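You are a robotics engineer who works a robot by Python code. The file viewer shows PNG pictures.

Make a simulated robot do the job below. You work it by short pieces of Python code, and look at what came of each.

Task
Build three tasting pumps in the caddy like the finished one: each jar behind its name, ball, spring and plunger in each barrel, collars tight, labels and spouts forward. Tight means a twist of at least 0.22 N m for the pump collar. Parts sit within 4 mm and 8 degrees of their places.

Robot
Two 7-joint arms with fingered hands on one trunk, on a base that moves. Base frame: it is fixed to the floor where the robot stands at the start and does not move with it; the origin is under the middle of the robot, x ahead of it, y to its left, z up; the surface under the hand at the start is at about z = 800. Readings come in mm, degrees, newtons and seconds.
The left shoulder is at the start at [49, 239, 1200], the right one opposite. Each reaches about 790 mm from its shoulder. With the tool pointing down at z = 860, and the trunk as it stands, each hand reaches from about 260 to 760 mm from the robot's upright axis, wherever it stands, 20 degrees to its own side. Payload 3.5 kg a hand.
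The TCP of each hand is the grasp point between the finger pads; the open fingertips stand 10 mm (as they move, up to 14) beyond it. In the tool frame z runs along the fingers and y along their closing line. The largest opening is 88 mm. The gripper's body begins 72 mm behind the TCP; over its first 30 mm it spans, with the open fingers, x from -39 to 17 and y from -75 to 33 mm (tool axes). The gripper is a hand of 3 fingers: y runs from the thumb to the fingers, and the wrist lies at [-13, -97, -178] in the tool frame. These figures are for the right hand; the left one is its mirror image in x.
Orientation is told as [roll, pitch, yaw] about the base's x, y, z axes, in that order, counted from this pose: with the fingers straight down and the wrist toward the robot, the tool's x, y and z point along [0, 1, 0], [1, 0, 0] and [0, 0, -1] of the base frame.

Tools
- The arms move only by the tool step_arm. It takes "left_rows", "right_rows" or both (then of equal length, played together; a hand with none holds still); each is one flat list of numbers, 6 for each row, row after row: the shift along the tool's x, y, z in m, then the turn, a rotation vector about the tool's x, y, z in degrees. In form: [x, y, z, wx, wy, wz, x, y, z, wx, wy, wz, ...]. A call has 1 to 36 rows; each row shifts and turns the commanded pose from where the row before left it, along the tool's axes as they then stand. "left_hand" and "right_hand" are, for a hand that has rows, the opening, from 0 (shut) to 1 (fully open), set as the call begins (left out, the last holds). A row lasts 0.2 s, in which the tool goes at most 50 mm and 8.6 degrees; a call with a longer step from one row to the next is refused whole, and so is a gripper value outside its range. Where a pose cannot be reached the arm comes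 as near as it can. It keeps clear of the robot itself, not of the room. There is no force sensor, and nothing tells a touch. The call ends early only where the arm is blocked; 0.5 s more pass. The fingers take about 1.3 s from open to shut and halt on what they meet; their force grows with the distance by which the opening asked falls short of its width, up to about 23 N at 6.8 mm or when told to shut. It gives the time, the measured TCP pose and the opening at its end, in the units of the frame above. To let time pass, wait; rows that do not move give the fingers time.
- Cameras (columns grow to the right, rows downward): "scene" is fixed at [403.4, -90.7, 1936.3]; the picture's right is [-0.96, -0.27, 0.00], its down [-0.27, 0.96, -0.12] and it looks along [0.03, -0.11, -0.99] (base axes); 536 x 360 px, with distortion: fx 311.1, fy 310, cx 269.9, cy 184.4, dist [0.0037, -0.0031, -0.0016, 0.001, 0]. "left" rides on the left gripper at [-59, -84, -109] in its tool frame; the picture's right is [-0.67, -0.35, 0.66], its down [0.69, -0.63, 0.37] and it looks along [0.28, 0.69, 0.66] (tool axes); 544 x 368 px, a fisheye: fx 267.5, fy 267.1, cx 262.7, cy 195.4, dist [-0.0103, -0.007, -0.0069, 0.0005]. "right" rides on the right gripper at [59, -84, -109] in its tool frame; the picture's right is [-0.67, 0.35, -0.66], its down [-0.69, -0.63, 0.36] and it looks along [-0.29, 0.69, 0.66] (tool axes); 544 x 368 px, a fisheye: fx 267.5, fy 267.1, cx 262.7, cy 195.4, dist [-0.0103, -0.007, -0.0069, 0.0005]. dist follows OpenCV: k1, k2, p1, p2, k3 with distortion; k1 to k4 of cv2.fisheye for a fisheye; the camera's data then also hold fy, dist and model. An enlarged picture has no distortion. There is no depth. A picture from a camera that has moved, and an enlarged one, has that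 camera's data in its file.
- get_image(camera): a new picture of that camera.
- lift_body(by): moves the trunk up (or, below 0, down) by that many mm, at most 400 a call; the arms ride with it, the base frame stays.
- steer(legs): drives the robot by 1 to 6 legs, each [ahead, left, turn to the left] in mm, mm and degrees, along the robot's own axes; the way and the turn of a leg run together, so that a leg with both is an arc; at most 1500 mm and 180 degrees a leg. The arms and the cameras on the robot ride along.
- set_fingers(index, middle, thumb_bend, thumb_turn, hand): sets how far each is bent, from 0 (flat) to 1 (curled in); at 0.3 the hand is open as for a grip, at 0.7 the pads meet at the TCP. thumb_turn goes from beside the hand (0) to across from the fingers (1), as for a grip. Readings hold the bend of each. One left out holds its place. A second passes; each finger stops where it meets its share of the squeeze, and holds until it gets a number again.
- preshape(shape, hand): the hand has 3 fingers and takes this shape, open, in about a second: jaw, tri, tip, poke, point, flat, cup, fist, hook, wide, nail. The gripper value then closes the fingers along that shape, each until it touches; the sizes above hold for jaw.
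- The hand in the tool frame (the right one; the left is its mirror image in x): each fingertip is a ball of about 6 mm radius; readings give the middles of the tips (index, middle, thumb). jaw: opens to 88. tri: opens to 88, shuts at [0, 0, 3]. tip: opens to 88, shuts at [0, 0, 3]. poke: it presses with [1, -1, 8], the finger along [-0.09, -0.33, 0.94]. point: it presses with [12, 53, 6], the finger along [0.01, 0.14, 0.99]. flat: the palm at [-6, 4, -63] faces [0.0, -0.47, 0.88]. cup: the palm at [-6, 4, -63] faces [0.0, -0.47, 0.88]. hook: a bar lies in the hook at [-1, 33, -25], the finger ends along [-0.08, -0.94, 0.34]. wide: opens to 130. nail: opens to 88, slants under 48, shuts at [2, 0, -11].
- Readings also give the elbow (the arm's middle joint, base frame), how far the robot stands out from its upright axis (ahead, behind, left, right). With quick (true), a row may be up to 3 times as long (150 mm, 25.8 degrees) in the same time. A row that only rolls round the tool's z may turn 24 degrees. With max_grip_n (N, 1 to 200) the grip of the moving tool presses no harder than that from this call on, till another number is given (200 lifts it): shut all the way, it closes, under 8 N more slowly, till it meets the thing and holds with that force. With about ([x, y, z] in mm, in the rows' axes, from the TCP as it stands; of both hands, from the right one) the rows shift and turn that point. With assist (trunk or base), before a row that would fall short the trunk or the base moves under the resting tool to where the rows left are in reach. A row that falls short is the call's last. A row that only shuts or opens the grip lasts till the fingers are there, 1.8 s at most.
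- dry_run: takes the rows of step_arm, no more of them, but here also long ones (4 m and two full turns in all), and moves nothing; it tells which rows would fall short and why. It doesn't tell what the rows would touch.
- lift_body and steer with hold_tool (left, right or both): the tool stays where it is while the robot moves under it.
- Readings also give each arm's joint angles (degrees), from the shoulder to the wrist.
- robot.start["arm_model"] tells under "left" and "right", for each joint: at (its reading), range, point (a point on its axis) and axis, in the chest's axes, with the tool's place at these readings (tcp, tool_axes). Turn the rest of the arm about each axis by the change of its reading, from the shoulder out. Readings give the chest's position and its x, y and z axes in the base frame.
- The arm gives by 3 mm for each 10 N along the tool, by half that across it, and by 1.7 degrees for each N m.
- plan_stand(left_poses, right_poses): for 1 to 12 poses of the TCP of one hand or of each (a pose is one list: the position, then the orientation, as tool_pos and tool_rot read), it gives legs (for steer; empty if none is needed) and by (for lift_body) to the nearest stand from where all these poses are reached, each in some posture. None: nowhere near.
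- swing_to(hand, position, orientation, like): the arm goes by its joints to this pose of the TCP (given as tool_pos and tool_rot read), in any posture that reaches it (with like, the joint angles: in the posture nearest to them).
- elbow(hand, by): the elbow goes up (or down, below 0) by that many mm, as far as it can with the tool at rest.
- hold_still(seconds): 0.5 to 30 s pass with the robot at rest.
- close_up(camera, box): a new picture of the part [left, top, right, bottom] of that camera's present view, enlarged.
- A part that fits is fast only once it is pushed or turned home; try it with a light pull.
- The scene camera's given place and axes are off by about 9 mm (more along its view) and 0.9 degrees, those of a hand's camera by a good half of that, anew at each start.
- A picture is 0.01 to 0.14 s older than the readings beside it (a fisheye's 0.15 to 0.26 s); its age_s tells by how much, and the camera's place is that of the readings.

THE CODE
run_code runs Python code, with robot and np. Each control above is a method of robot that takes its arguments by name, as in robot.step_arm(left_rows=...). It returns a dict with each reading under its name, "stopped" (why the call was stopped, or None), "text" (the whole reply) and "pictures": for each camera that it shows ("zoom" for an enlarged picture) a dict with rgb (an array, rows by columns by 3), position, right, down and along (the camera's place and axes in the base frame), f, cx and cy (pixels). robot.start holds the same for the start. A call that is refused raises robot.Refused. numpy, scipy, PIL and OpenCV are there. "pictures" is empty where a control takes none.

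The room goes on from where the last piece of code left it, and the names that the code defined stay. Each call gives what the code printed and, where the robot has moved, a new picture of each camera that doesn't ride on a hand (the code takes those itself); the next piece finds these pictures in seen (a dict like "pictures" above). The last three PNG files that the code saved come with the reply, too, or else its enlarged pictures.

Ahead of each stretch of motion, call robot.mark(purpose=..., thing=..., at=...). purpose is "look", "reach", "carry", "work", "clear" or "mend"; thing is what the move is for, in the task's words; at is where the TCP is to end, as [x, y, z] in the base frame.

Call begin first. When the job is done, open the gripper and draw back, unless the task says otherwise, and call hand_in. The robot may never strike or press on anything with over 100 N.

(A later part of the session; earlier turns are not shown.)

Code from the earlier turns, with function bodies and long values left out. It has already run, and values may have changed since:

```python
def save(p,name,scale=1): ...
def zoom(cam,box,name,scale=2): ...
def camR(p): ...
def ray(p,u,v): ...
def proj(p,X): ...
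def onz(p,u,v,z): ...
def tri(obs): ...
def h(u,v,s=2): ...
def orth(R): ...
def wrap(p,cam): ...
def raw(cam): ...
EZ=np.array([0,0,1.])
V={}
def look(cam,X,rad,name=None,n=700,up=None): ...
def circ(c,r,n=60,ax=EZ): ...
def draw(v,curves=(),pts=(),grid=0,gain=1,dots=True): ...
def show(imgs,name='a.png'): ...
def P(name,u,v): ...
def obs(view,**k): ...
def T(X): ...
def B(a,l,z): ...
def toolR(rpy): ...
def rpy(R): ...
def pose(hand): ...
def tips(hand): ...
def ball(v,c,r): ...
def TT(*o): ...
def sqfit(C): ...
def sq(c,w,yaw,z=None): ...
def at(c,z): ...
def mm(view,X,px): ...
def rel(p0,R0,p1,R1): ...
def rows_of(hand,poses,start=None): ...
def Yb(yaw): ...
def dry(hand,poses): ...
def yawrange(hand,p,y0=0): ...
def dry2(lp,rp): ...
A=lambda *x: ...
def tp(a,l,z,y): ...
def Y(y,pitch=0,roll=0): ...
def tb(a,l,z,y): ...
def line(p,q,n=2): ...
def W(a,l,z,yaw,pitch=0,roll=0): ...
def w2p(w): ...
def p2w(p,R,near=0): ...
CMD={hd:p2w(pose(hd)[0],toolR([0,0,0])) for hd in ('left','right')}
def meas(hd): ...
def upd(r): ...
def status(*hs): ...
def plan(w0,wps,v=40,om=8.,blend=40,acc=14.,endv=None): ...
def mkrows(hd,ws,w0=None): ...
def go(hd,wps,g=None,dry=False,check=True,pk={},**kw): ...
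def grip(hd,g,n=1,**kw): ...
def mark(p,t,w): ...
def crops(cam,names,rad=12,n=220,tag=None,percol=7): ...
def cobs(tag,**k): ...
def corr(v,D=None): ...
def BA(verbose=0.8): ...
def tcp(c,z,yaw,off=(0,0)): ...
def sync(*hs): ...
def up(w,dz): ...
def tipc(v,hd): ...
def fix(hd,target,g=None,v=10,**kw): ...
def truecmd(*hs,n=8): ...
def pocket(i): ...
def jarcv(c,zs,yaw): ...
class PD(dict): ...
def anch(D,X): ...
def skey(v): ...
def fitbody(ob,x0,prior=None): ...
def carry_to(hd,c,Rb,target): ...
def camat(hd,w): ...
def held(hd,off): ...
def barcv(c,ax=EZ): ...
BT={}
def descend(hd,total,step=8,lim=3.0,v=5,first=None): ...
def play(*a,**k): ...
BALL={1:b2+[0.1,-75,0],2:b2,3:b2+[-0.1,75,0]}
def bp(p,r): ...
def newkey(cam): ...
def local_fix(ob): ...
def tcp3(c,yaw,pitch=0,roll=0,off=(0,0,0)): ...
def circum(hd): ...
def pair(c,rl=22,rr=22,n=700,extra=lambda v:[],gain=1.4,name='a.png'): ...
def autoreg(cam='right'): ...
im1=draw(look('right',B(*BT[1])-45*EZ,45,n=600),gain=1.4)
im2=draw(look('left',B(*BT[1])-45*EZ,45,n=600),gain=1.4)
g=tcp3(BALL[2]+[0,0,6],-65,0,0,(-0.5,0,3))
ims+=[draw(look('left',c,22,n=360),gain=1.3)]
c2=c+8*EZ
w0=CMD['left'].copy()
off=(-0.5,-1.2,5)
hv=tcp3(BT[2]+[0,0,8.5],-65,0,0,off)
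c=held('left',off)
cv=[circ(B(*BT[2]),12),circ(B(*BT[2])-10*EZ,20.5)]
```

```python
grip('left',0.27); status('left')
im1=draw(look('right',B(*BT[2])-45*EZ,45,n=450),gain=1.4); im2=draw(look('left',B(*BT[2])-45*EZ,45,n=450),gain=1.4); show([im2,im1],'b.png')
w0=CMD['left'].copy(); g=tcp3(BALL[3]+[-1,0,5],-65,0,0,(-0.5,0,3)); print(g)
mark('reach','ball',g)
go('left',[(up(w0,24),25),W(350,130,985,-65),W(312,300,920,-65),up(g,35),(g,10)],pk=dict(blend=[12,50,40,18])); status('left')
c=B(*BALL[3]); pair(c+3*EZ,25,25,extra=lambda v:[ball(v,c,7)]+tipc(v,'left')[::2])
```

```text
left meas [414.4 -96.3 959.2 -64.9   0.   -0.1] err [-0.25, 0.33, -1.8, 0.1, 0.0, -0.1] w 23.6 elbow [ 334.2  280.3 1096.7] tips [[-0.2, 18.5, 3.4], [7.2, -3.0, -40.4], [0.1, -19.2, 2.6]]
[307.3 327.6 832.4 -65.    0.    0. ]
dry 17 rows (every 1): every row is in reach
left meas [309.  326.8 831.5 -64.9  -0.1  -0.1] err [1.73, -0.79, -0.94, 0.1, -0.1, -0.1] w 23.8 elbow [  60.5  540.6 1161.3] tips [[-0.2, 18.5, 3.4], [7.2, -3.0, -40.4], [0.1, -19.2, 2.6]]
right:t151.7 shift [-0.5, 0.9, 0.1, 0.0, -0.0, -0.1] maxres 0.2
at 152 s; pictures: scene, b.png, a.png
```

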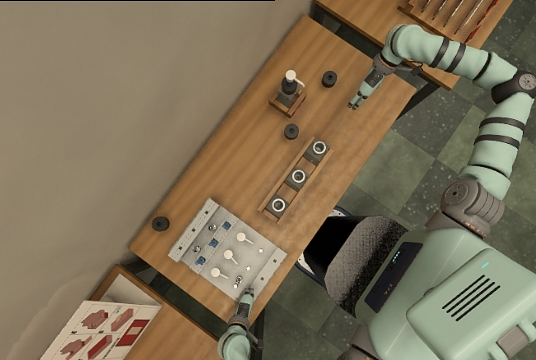

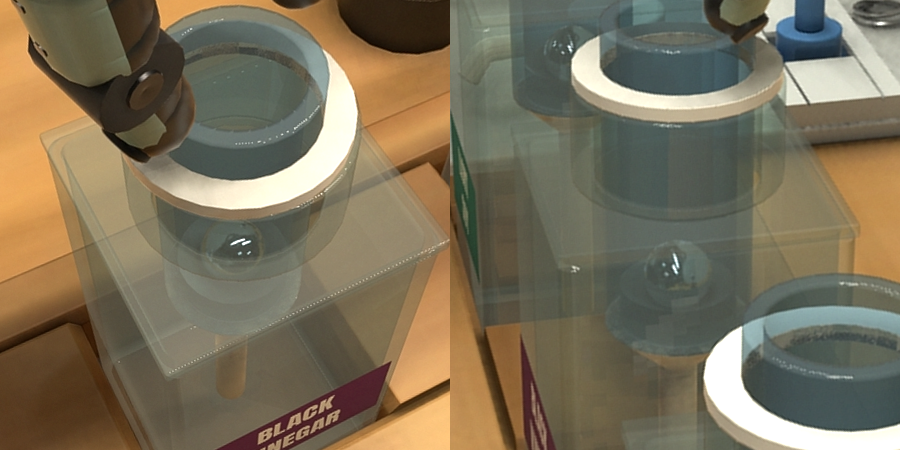

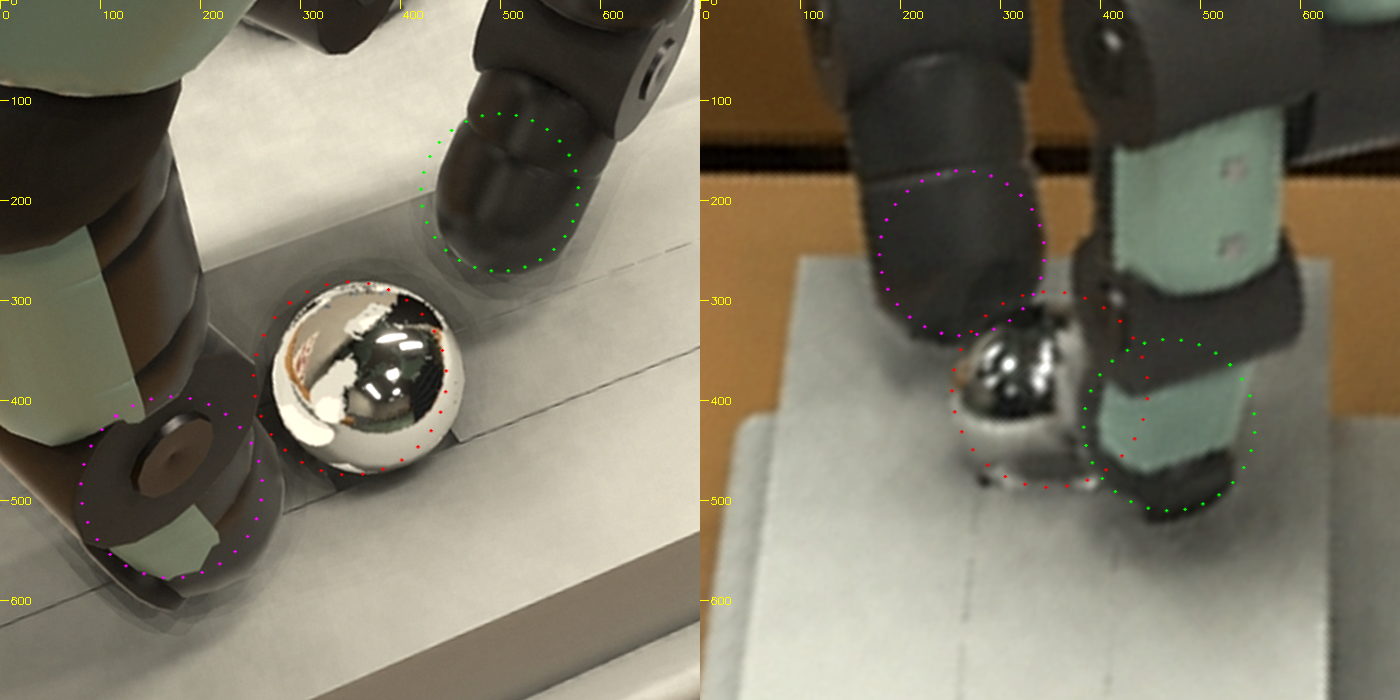

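```python
go('left',[(CMD['left']+[-0.5,-0.7,-0.6,0,0,0],3)],check=False)
grip('left',0,max_grip_n=2.6); status('left')
newkey('left'); ims=[draw(look('left',c,22,n=400),gain=1.3)]
go('left',[(CMD['left']+[0,0,7,0,0,0],8)],check=False); status('left'); c2=c+7*EZ
newkey('left'); show(ims+[draw(look('left',c2,22,n=400),gain=1.3),draw(look('right',c2,22,n=400),gain=1.3)],'a.png')
```

```text
left meas [308.6 327.8 832.  -64.9  -0.1  -0.1] err [1.85, 0.94, 0.16, 0.1, -0.1, -0.1] w 8.1 elbow [  64.7  541.4 1165.6] tips [[-1.2, 10.8, 3.7], [6.8, -3.2, -41.6], [-0.5, -10.6, 2.7]]
left meas [308.6 326.4 838.4 -64.9  -0.1  -0.1] err [1.83, -0.45, -0.44, 0.1, -0.1, -0.1] w 7.9 elbow [  62.   540.6 1168.9] tips [[-1.5, 5.6, 1.8], [7.1, -2.8, -44.2], [-1.2, -6.0, 0.4]]
at 155 s; pictures: scene, a.png
```

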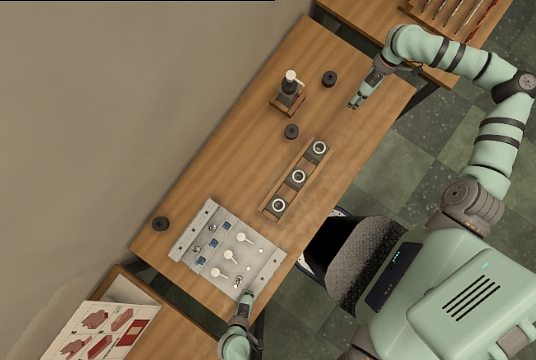

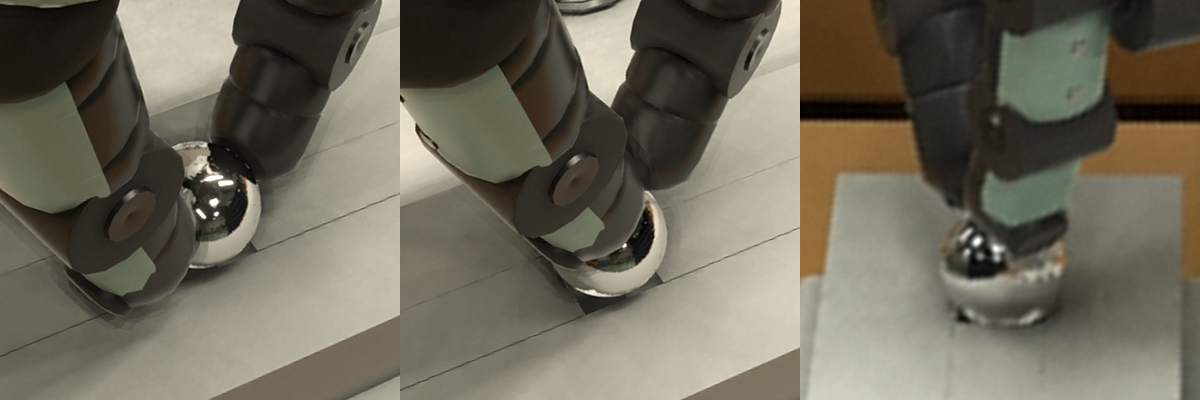

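```python
mark('mend','ball',up(CMD['left'],-9))
play(left=[CMD['left']]*2+plan(CMD['left'],[(up(CMD['left'],-8.8),3)]),lh=0.27); status('left')
pair(c+3*EZ,20,20,extra=lambda v:[ball(v,c,7)])
```

```text
left meas [308.1 327.1 830.  -64.9  -0.1  -0.1] err [1.37, 0.23, -0.04, 0.1, -0.1, -0.1] w 23.6 elbow [  67.1  540.9 1158.9] tips [[0.1, 17.7, 2.5], [6.1, -3.7, -40.4], [-0.6, -18.0, 2.0]]
right:t157.3 shift [-0.3, 0.9, 0.3, 0.0, -0.0, -0.1] maxres 0.2
at 157 s; pictures: scene, a.png
```

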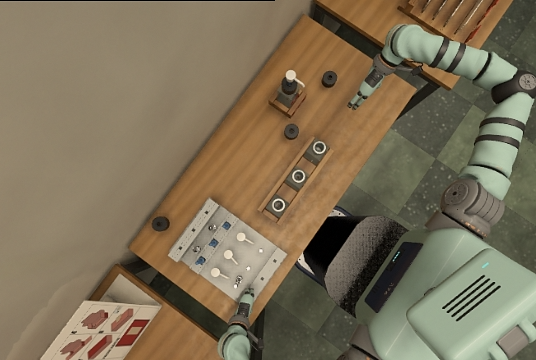

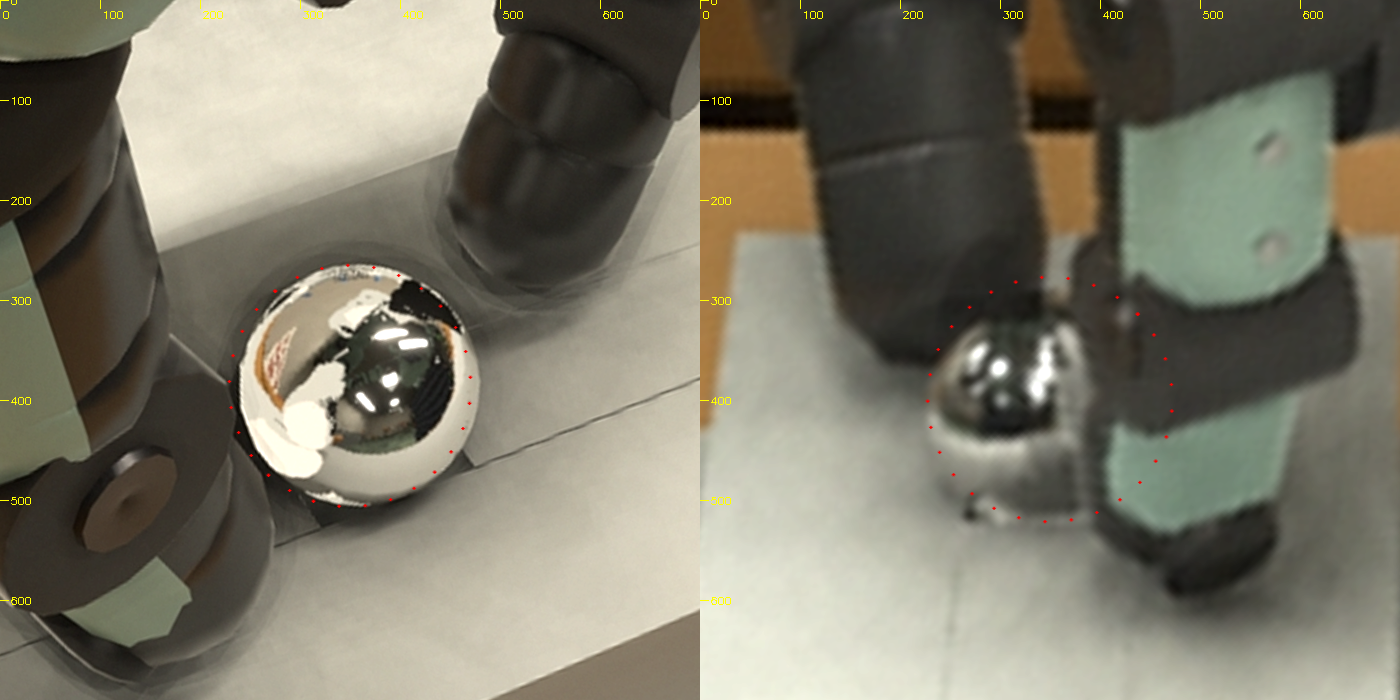

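```python
grip('left',0,max_grip_n=3); status('left')
newkey('left'); ims=[draw(look('left',c,22,n=400),gain=1.3),draw(look('right',c,22,n=400),gain=1.3)]
go('left',[(CMD['left']+[0,0,7,0,0,0],6)],check=False); status('left'); c2=c+7*EZ
newkey('left'); show(ims+[draw(look('left',c2,22,n=400),gain=1.3),draw(look('right',c2,22,n=400),gain=1.3)],'a.png')
```

```text
left meas [307.4 325.1 831.3 -64.9  -0.2  -0.1] err [0.61, -1.76, 1.26, 0.1, -0.2, -0.1] w 12.8 elbow [  67.1  540.9 1158.9] tips [[0.2, 13.5, 4.2], [6.1, -3.7, -40.4], [0.4, -14.3, 3.7]]
left meas [307.5 327.3 837.3 -64.9  -0.1  -0.1] err [0.76, 0.43, 0.26, 0.1, -0.1, -0.1] w 2.6 elbow [  64.7  540.5 1167.3] tips [[-0.9, 5.7, 4.1], [6.6, -3.0, -43.9], [-0.5, -15.6, 3.2]]
at 159 s; pictures: scene, a.png
```

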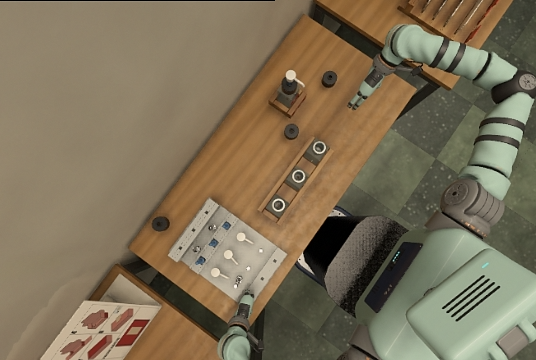

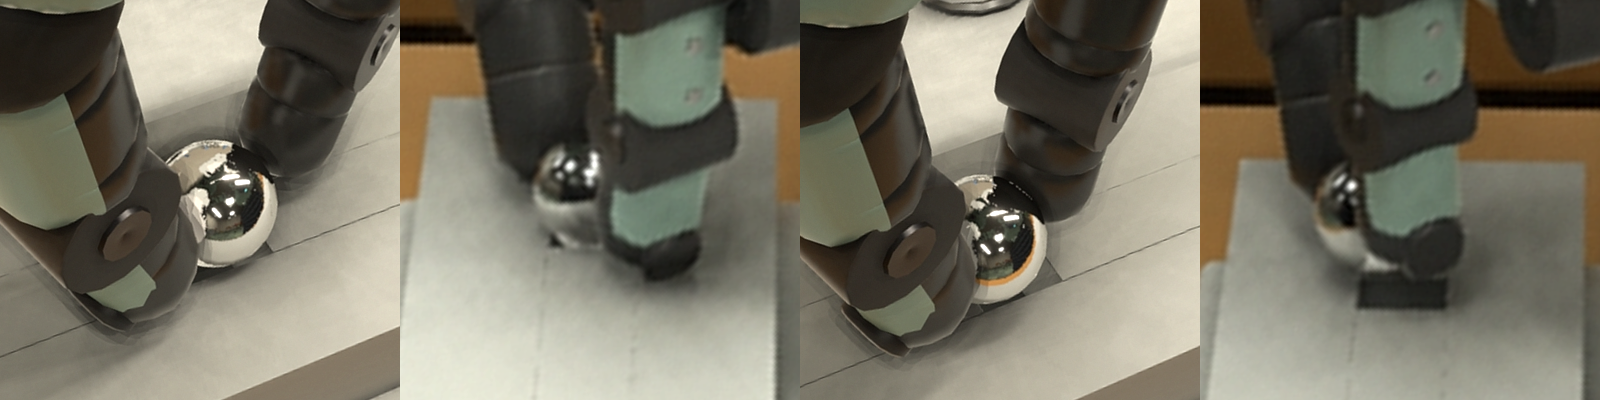

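```python
a0=look('left',c2,16,n=450); b0=look('right',c2,16,n=450)
upd(robot.hold_still(seconds=1.5)); status('left')
a1=look('left',c2,16,n=450); b1=look('right',c2,16,n=450)
show([draw(q,gain=1.4,grid=50) for q in (a0,a1,b0,b1)],'a.png')
```

```text
left meas [307.8 327.1 837.3 -64.9  -0.1  -0.1] err [1.05, 0.22, 0.26, 0.1, -0.1, -0.1] w 2.6 elbow [  64.7  540.5 1167.3] tips [[-0.9, 5.7, 4.1], [6.6, -3.0, -43.9], [-0.5, -15.6, 3.2]]
at 161 s; pictures: scene, a.png
```

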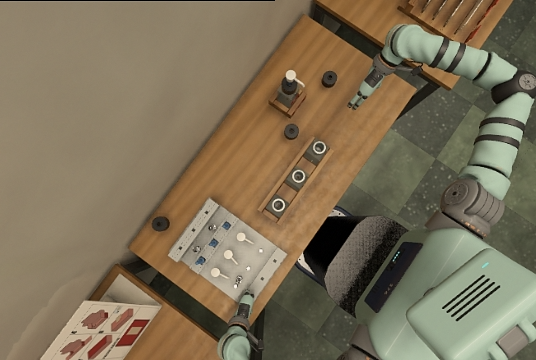

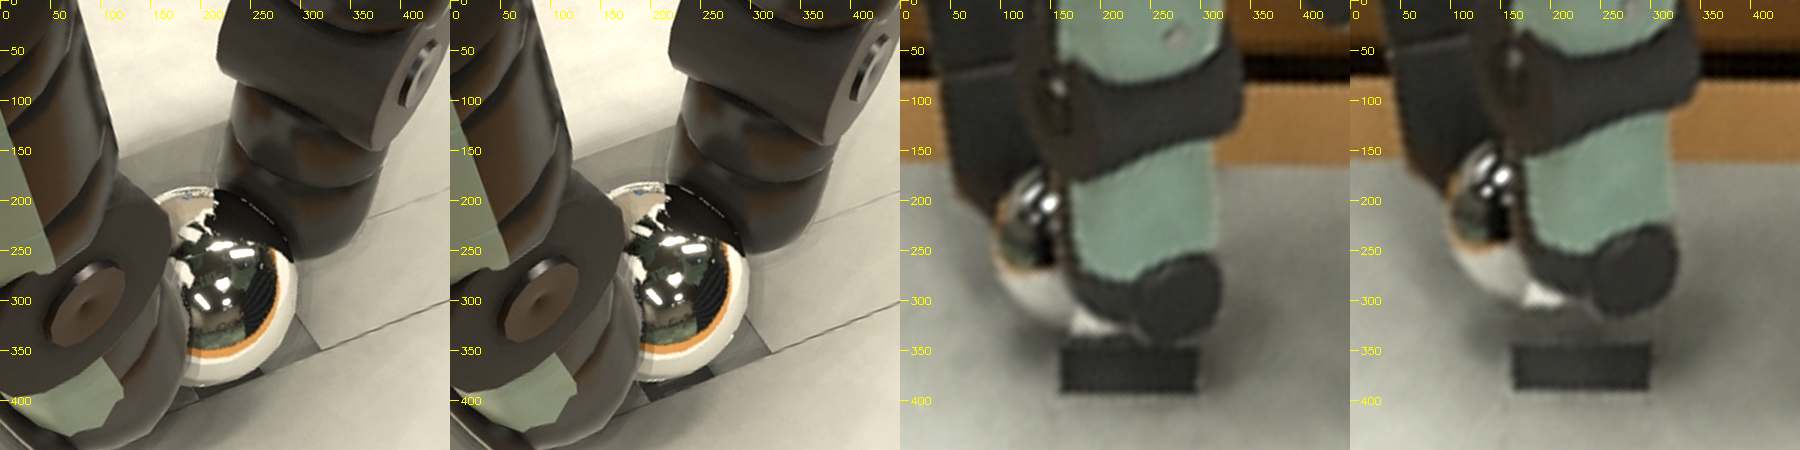

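```python
def go(hd,wps,g=None,dry=False,check=True,pk={},settle=1,**kw):
    ws=plan(CMD[hd],wps,**pk); ws+=[ws[-1]]*settle; a={hd:ws,hd[0]+'h':g}
    if dry or check:
        ok=play(**a,dry=True)
        if dry or not ok: return None
    return play(**a,**kw)
w0=CMD['left'].copy(); off=(-0.5,-4.5,6); hv=tcp3(BT[3]+[0,0,8.5],-65,0,0,off); print(hv)
mark('carry','ball',hv)
r=go('left',[up(w0,25),W(330,200,900,-65),W(365,80,988,-65),up(hv,25),(hv,10)],pk=dict(blend=[15,60,40,18],v=42,acc=11)); status('left')
c=held('left',off); cv=[circ(B(*BT[3]),12),circ(B(*BT[3])-10*EZ,20.5)]
pair(c-8*EZ,30,30,n=550,extra=lambda v:[ball(v,c,7)]+cv,gain=1.2)
```

```text
[ 416.1 -216.2  962.   -65.     0.     0. ]
dry 20 rows (every 1): every row is in reach
left meas [ 416.6 -217.1  961.6  -65.1    0.     0. ] err [0.46, -0.85, -0.4, -0.1, 0.0, 0.0] w 0.2 elbow [ 331.1  158.4 1108.3] tips [[-1.9, 0.1, 2.7], [6.6, -3.0, -43.9], [-0.2, -9.2, 2.4]]
right:t165.7 shift [0.2, 0.9, 0.7, 0.0, 0.0, -0.1] maxres 0.3
at 166 s; pictures: scene, a.png
```

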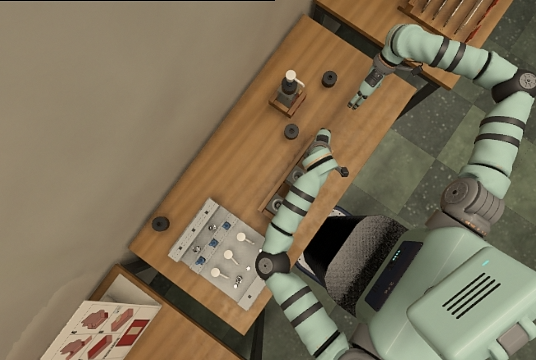

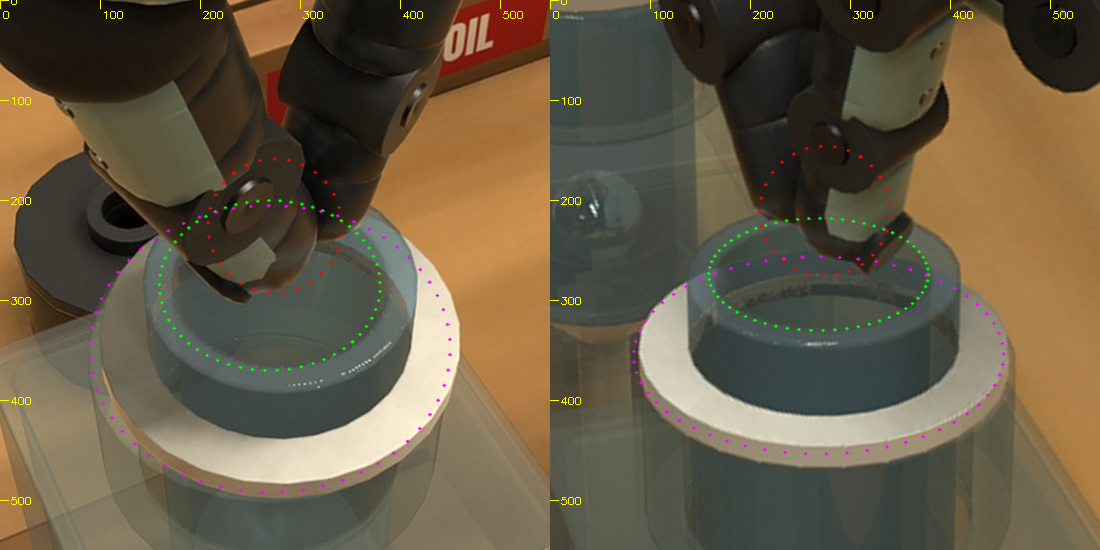

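```python
show([draw(look('right',B(*BT[3])-50*EZ,40,n=600),gain=1.4),draw(look('right',B(340,200,810),130,'r_front',n=600),gain=1.2),draw(look('right',B(320,-50,800),160,'r_front2',n=600),gain=1.2)],'a.png')
show([look('scene',B(430,200,810),260,'s_all',n=900),look('scene',B(430,-250,810),260,'s_all2',n=900)],'b.png')
```

```text
at 166 s; pictures: a.png, b.png
```

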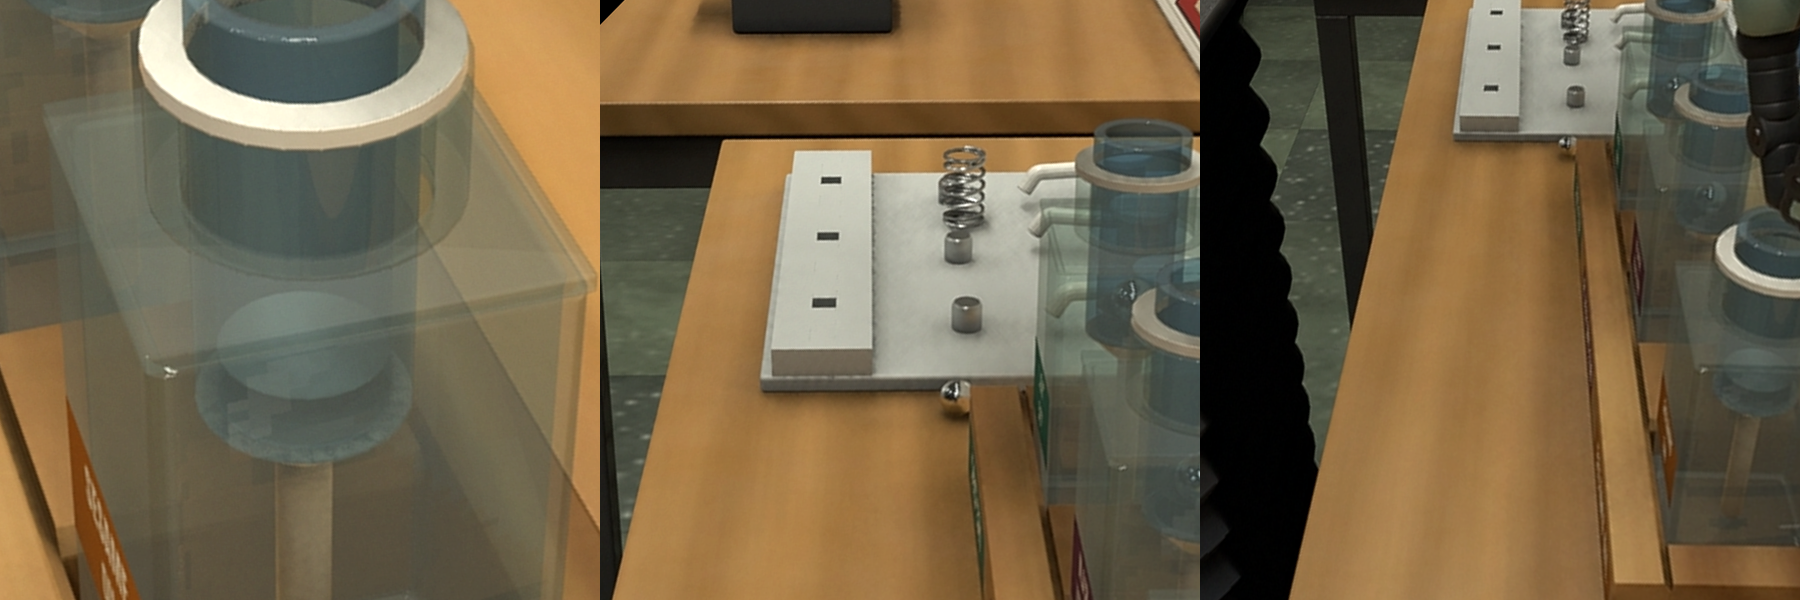

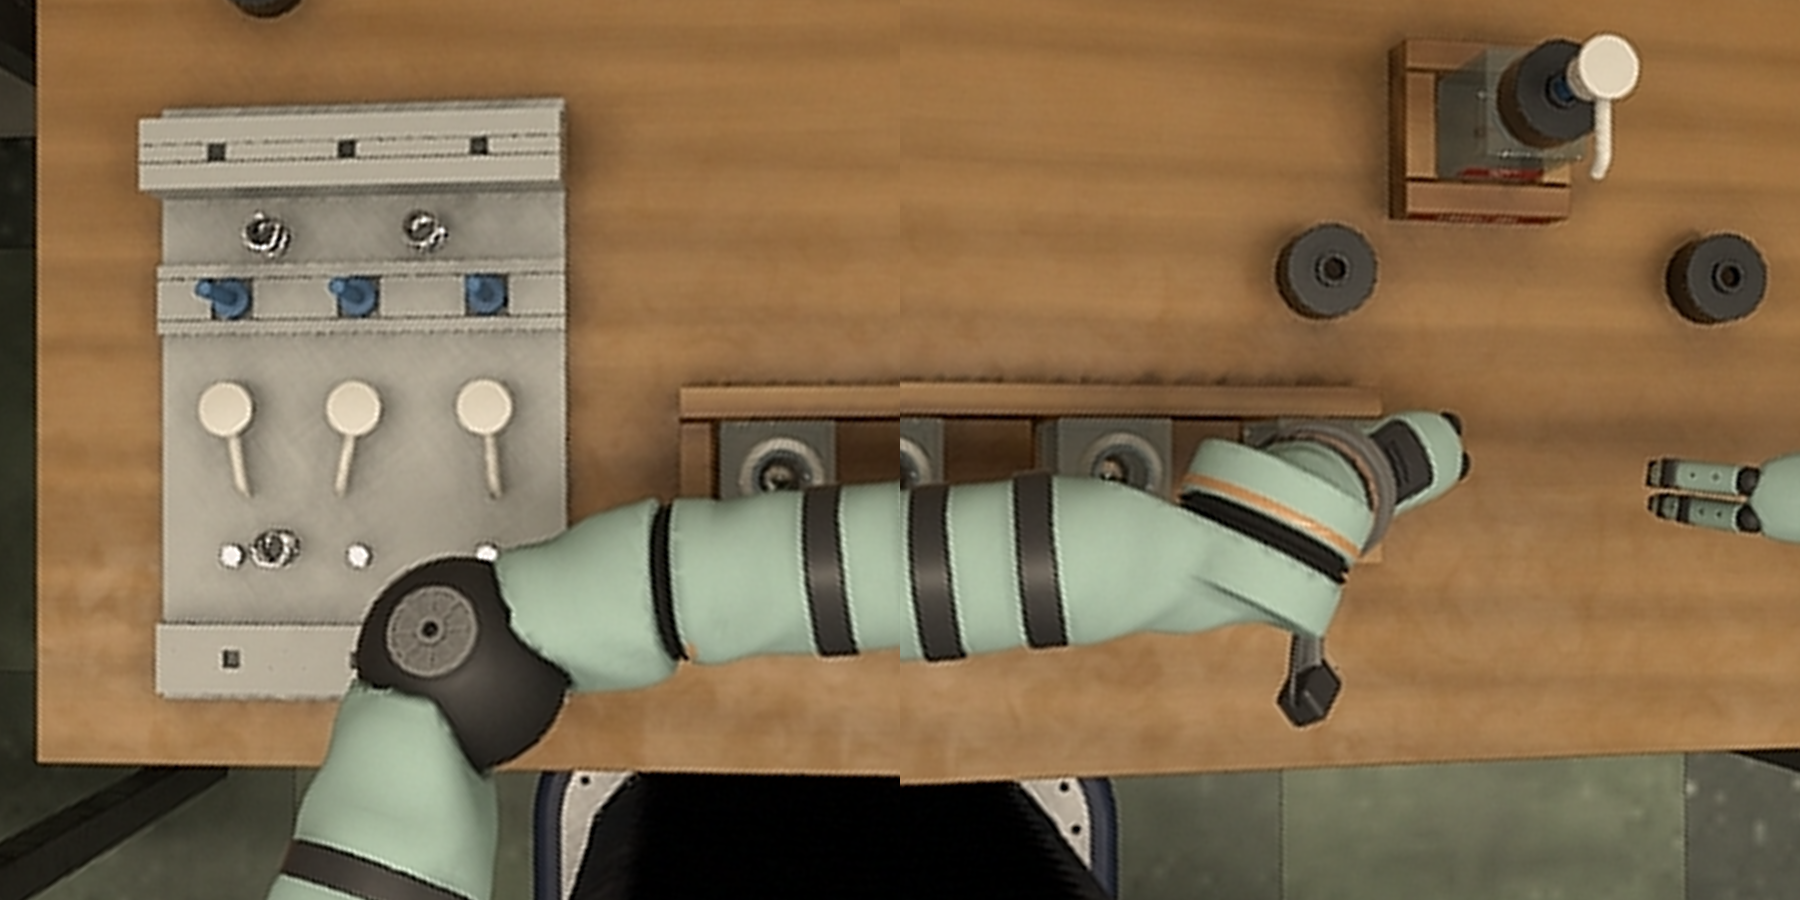

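```python
look('right',onz(*P('r_front',355,396),806.4),25,'r_lost',n=500); show([draw(V['r_lost'],grid=50)],'b.png')
lost=T(onz(*P('r_front',355,396),806.4)); print(lost)
g=tcp3(lost+[0,0,12],-30,0,0,(-0.5,0,3)); w0=CMD['left'].copy()
path=[(up(w0,24),25),W(380,40,988,-45),up(g,110),(g,14)]
if play(left=plan(w0,path+[up(g,-12)]),dry=True):
    mark('mend','ball',g)
    go('left',path,g=0.3,pk=dict(blend=[12,40,35]),check=False); status('left')
    c=B(*lost); pair(c+6*EZ,28,28,extra=lambda v:[ball(v,c,7)]+tipc(v,'left')[::2])
```

```text
[360.5 115.6 806.4]
dry 18 rows (every 1): every row is in reach
left meas [362.8 115.7 819.3 -30.1   0.3   0.1] err [1.98, -0.31, -2.1, -0.1, 0.3, 0.1] w 22.5 elbow [ 186.8  447.6 1029.9] tips [[0.5, 19.4, 4.0], [7.4, -2.8, -40.7], [0.2, -19.9, 3.2]]
right:t170.5 shift [-0.1, 0.9, 0.3, 0.1, 0.1, -0.1] maxres 0.3
at 171 s; pictures: scene, b.png, a.png
```

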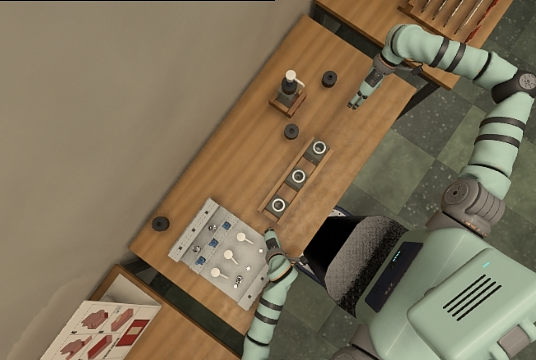

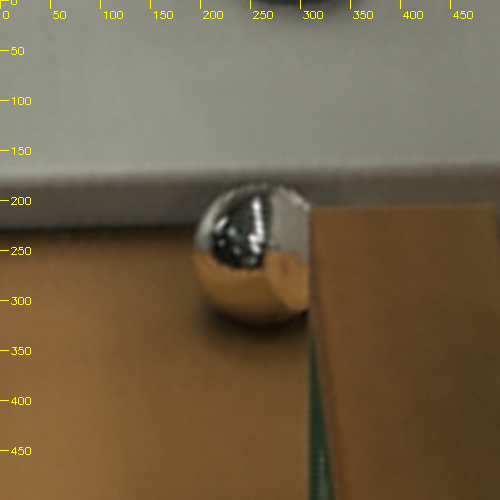

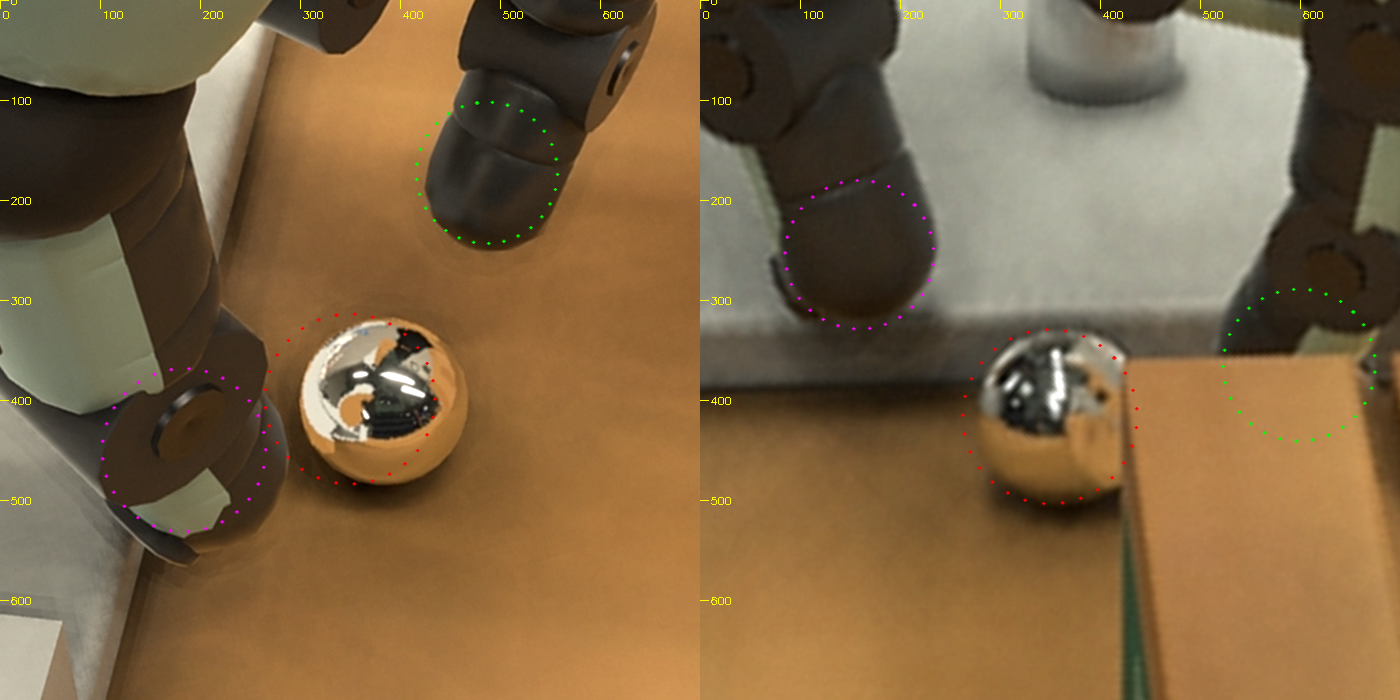

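```python
w0=CMD['left']
go('left',[w0+[-1.1,-2.8,-2,20,0,0],(w0+[-1.1,-2.8,-7.3,20,0,0],3)],check=True,pk=dict(blend=2),settle=2); status('left')
pair(c+2*EZ,24,24,extra=lambda v:[ball(v,c,7)])
```

```text
dry 9 rows (every 1): every row is in reach
left meas [361.5 112.9 813.7  -9.8   0.1  -0.1] err [1.78, -0.33, -0.4, 0.2, 0.1, -0.1] w 22.5 elbow [167.9 409.6 987.1] tips [[0.5, 19.4, 4.0], [7.4, -2.8, -40.7], [0.2, -19.9, 3.2]]
right:t172.4 shift [-0.2, 0.9, 0.5, 0.1, 0.1, -0.1] maxres 0.3
at 172 s; pictures: scene, a.png
```

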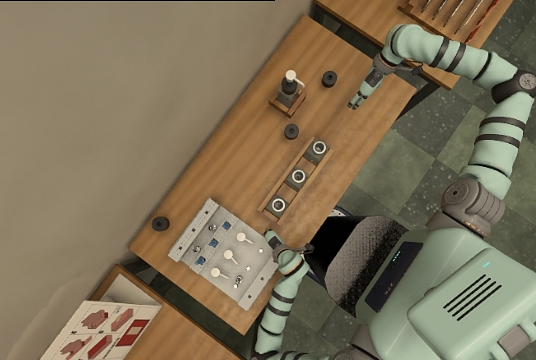

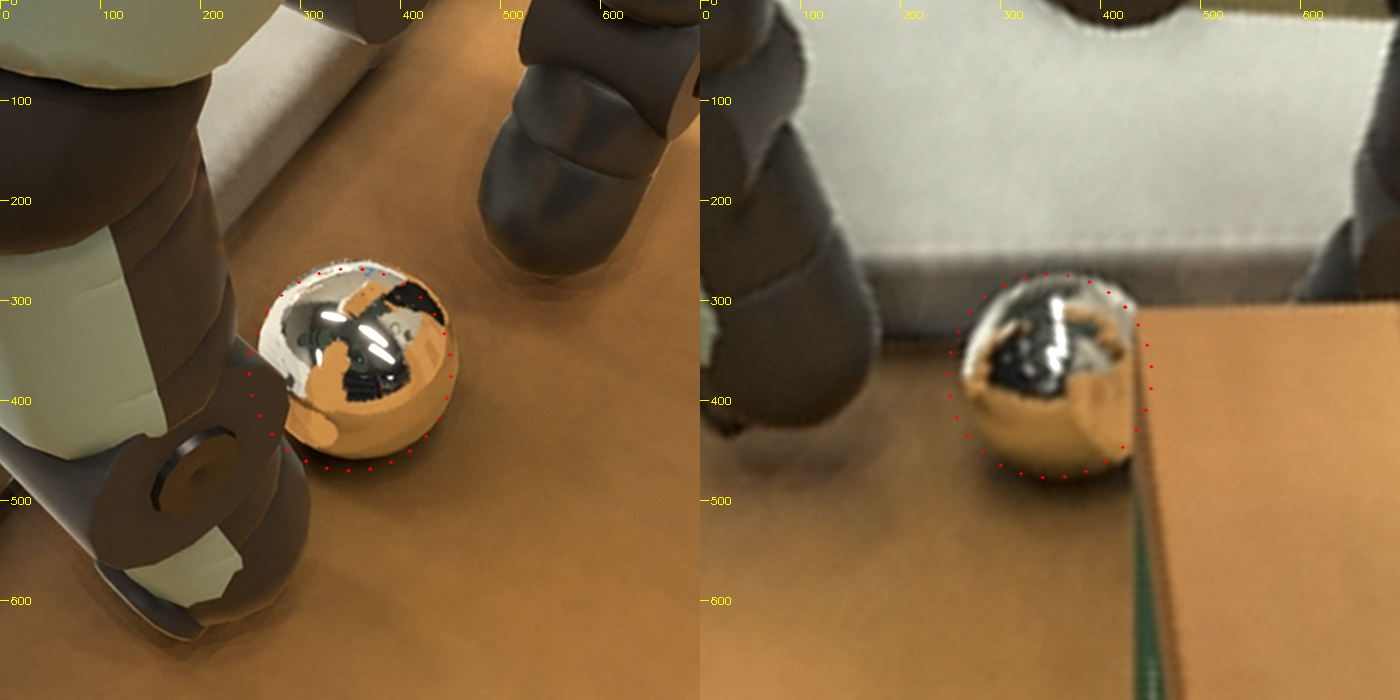

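```python
go('left',[(CMD['left']+[-0.5,2.4,-2.0,0,0,0],3)],check=False,settle=2); status('left')
pair(c+2*EZ,24,24,extra=lambda v:[ball(v,c,7)])
```

```text
left meas [361.1 113.7 811.2  -9.9   0.    0. ] err [1.87, -1.92, -0.9, 0.1, 0.0, 0.0] w 22.5 elbow [169.5 414.6 984.7] tips [[0.5, 19.4, 4.0], [7.4, -2.8, -40.7], [0.2, -19.9, 3.2]]
right:t173.3 shift [-0.0, 0.8, 0.5, 0.1, 0.1, -0.1] maxres 0.3
at 173 s; pictures: scene, a.png
```

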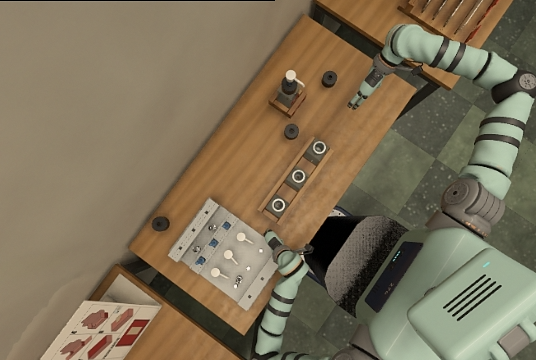

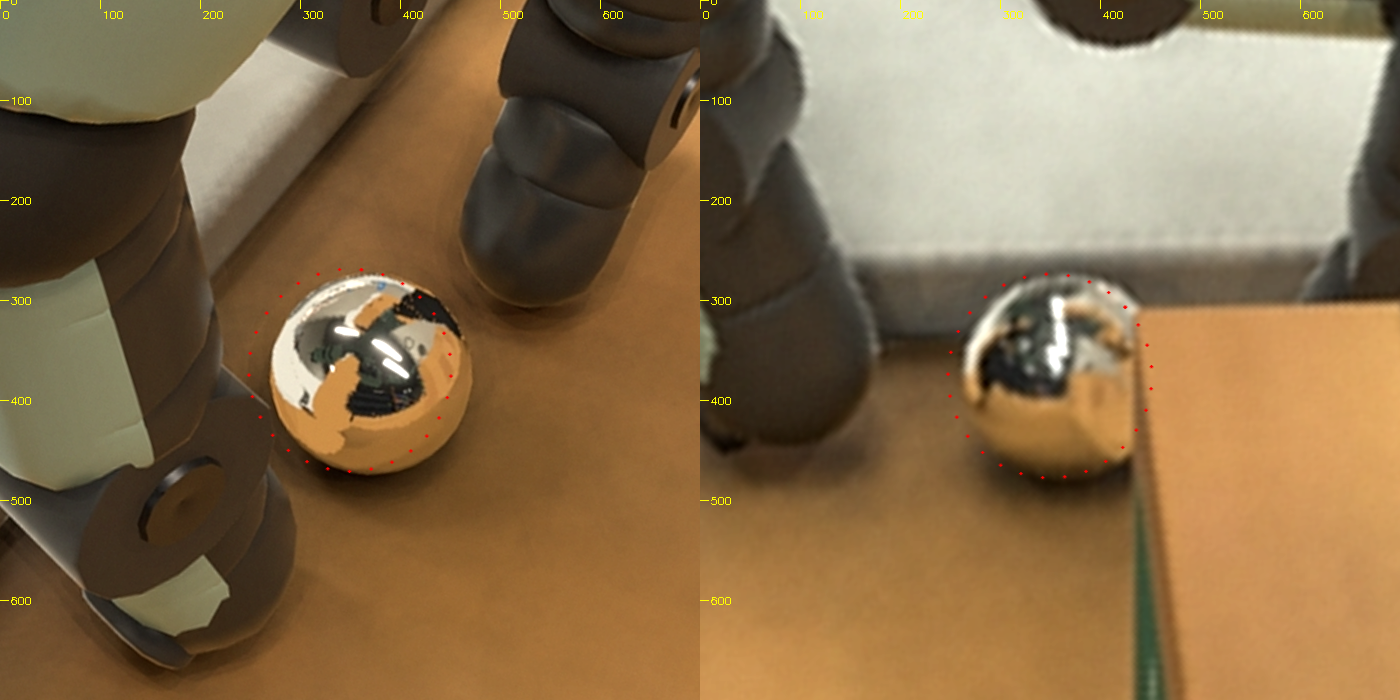

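```python
grip('left',0,max_grip_n=3); status('left')
newkey('left'); ims=[draw(look('left',c,22,n=500),gain=1.3)]
go('left',[(CMD['left']+[0,0,16,0,0,0],7)],check=False,settle=1); status('left'); c2=c+16*EZ
newkey('left'); show(ims+[draw(look('left',c2,22,n=500),gain=1.3,grid=100),draw(look('right',c2,22,n=500),gain=1.5,grid=100)],'a.png')
```

```text
left meas [361.2 113.8 811.1  -9.9   0.    0. ] err [1.96, -1.89, -1.0, 0.1, 0.0, 0.0] w 9.1 elbow [169.5 414.6 984.7] tips [[-0.5, 11.0, 4.1], [7.3, -2.2, -42.4], [0.2, -12.4, 2.0]]
left meas [360.5 115.1 826.4  -9.9   0.    0. ] err [1.26, -0.55, -1.7, 0.1, 0.0, 0.0] w 9.5 elbow [170.1 416.5 986.5] tips [[-0.5, 11.0, 4.1], [7.6, -2.4, -43.6], [0.2, -12.4, 2.0]]
at 176 s; pictures: scene, a.png
```

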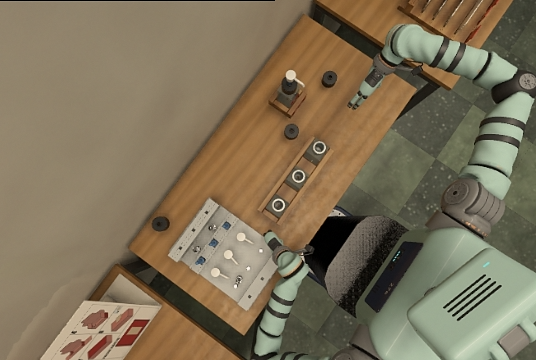

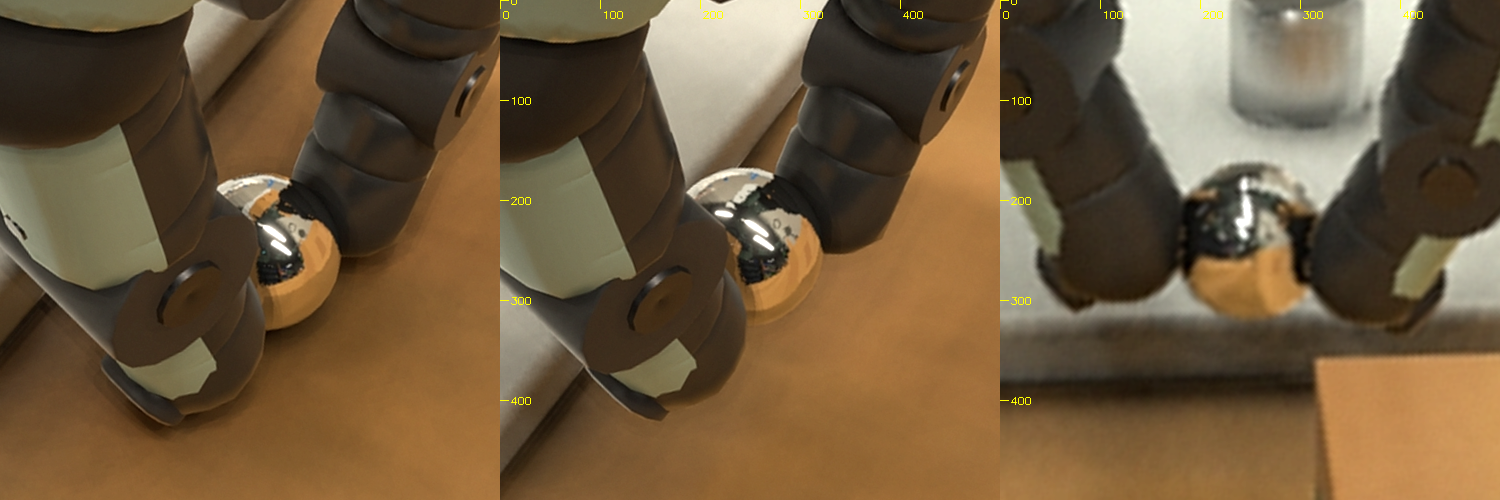

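```python
w0=CMD['left'].copy(); off=(-0.3,-0.7,3.3); hv=tcp3(BT[3]+[0,0,10],-55,0,0,off); print(hv)
mark('carry','ball',hv)
r=go('left',[w0+[15,0,155,-10,0,0],up(hv,24),(hv,9)],pk=dict(blend=[45,18],v=34,acc=8)); status('left')
c=held('left',off); cv=[circ(B(*BT[3]),12),circ(B(*BT[3])-10*EZ,20.5)]
pair(c-8*EZ,30,30,n=550,extra=lambda v:[ball(v,c,7)]+cv,gain=1.2)
```

```text
[ 414.4 -212.7  960.8  -55.     0.     0. ]
dry 20 rows (every 1): every row is in reach
left meas [ 414.8 -213.4  961.8  -54.7   -0.2   -0.1] err [0.41, -0.71, 1.0, 0.3, -0.2, -0.1] w 9.2 elbow [ 313.9  151.6 1077.2] tips [[-0.7, 9.9, 4.7], [7.6, -2.4, -43.6], [-0.7, -12.4, 2.5]]
right:t180.3 shift [0.2, 0.8, 0.7, 0.0, 0.0, -0.0] maxres 0.3
at 180 s; pictures: scene, a.png
```

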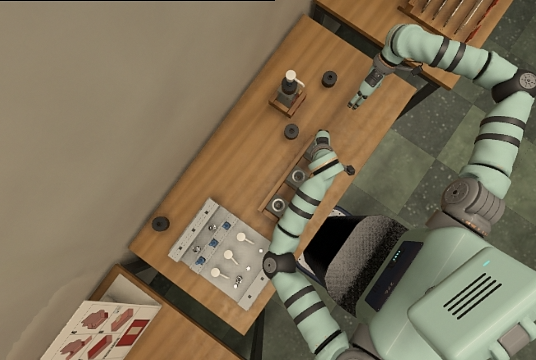

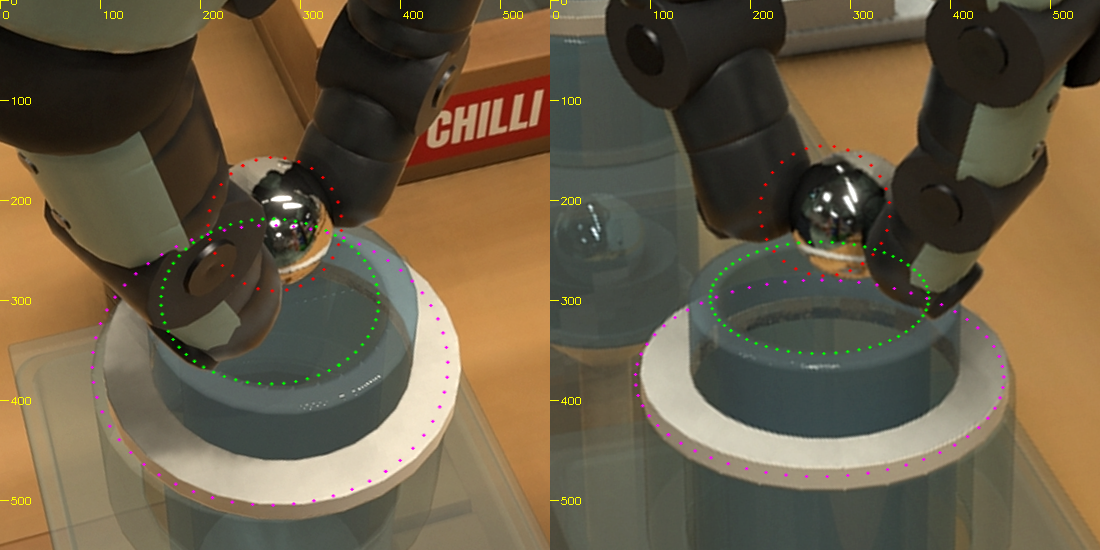

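```python
go('left',[(CMD['left']+[-2.4,-0.6,-1.8,0,0,0],3)],check=False,settle=0); grip('left',0.36); status('left')
show([draw(look('left',B(*BT[3])-45*EZ,45,n=450),gain=1.4),draw(look('right',B(*BT[3])-45*EZ,45,n=450),gain=1.4)],'b.png')
SP={1:T(tri([P('l_p1',180,308),P('r_p1',388,215)])[0]),3:T(tri([P('l_sp3',357,337),P('s_sp3',348,374)])[0])}; SP[2]=T(onz(*P('s_rack',314,470),842)); print(SP)
for i in SP: SP[i][2]=842
def spcv(c): return [circ(c,10.2),circ(c-35*EZ,10.2)]
show([draw(look('scene',B(*SP[i]),25,f's_sp{i}b',n=500),spcv(B(*SP[i])),grid=100) for i in (1,2,3)],'a.png')
```

```text
left meas [ 412.6 -212.3  959.9  -54.7   -0.1   -0.1] err [0.55, 1.09, 0.9, 0.3, -0.1, -0.1] w 29.7 elbow [ 313.4  149.7 1074.4] tips [[-0.2, 22.0, 4.8], [8.7, -3.8, -40.1], [-0.4, -22.2, 2.4]]
{1: array([553.9, 213. , 841.9]), 3: array([372. , 299. , 844.8]), 2: array([552.6, 304.6, 842. ])}
at 183 s; pictures: scene, b.png, a.png
```

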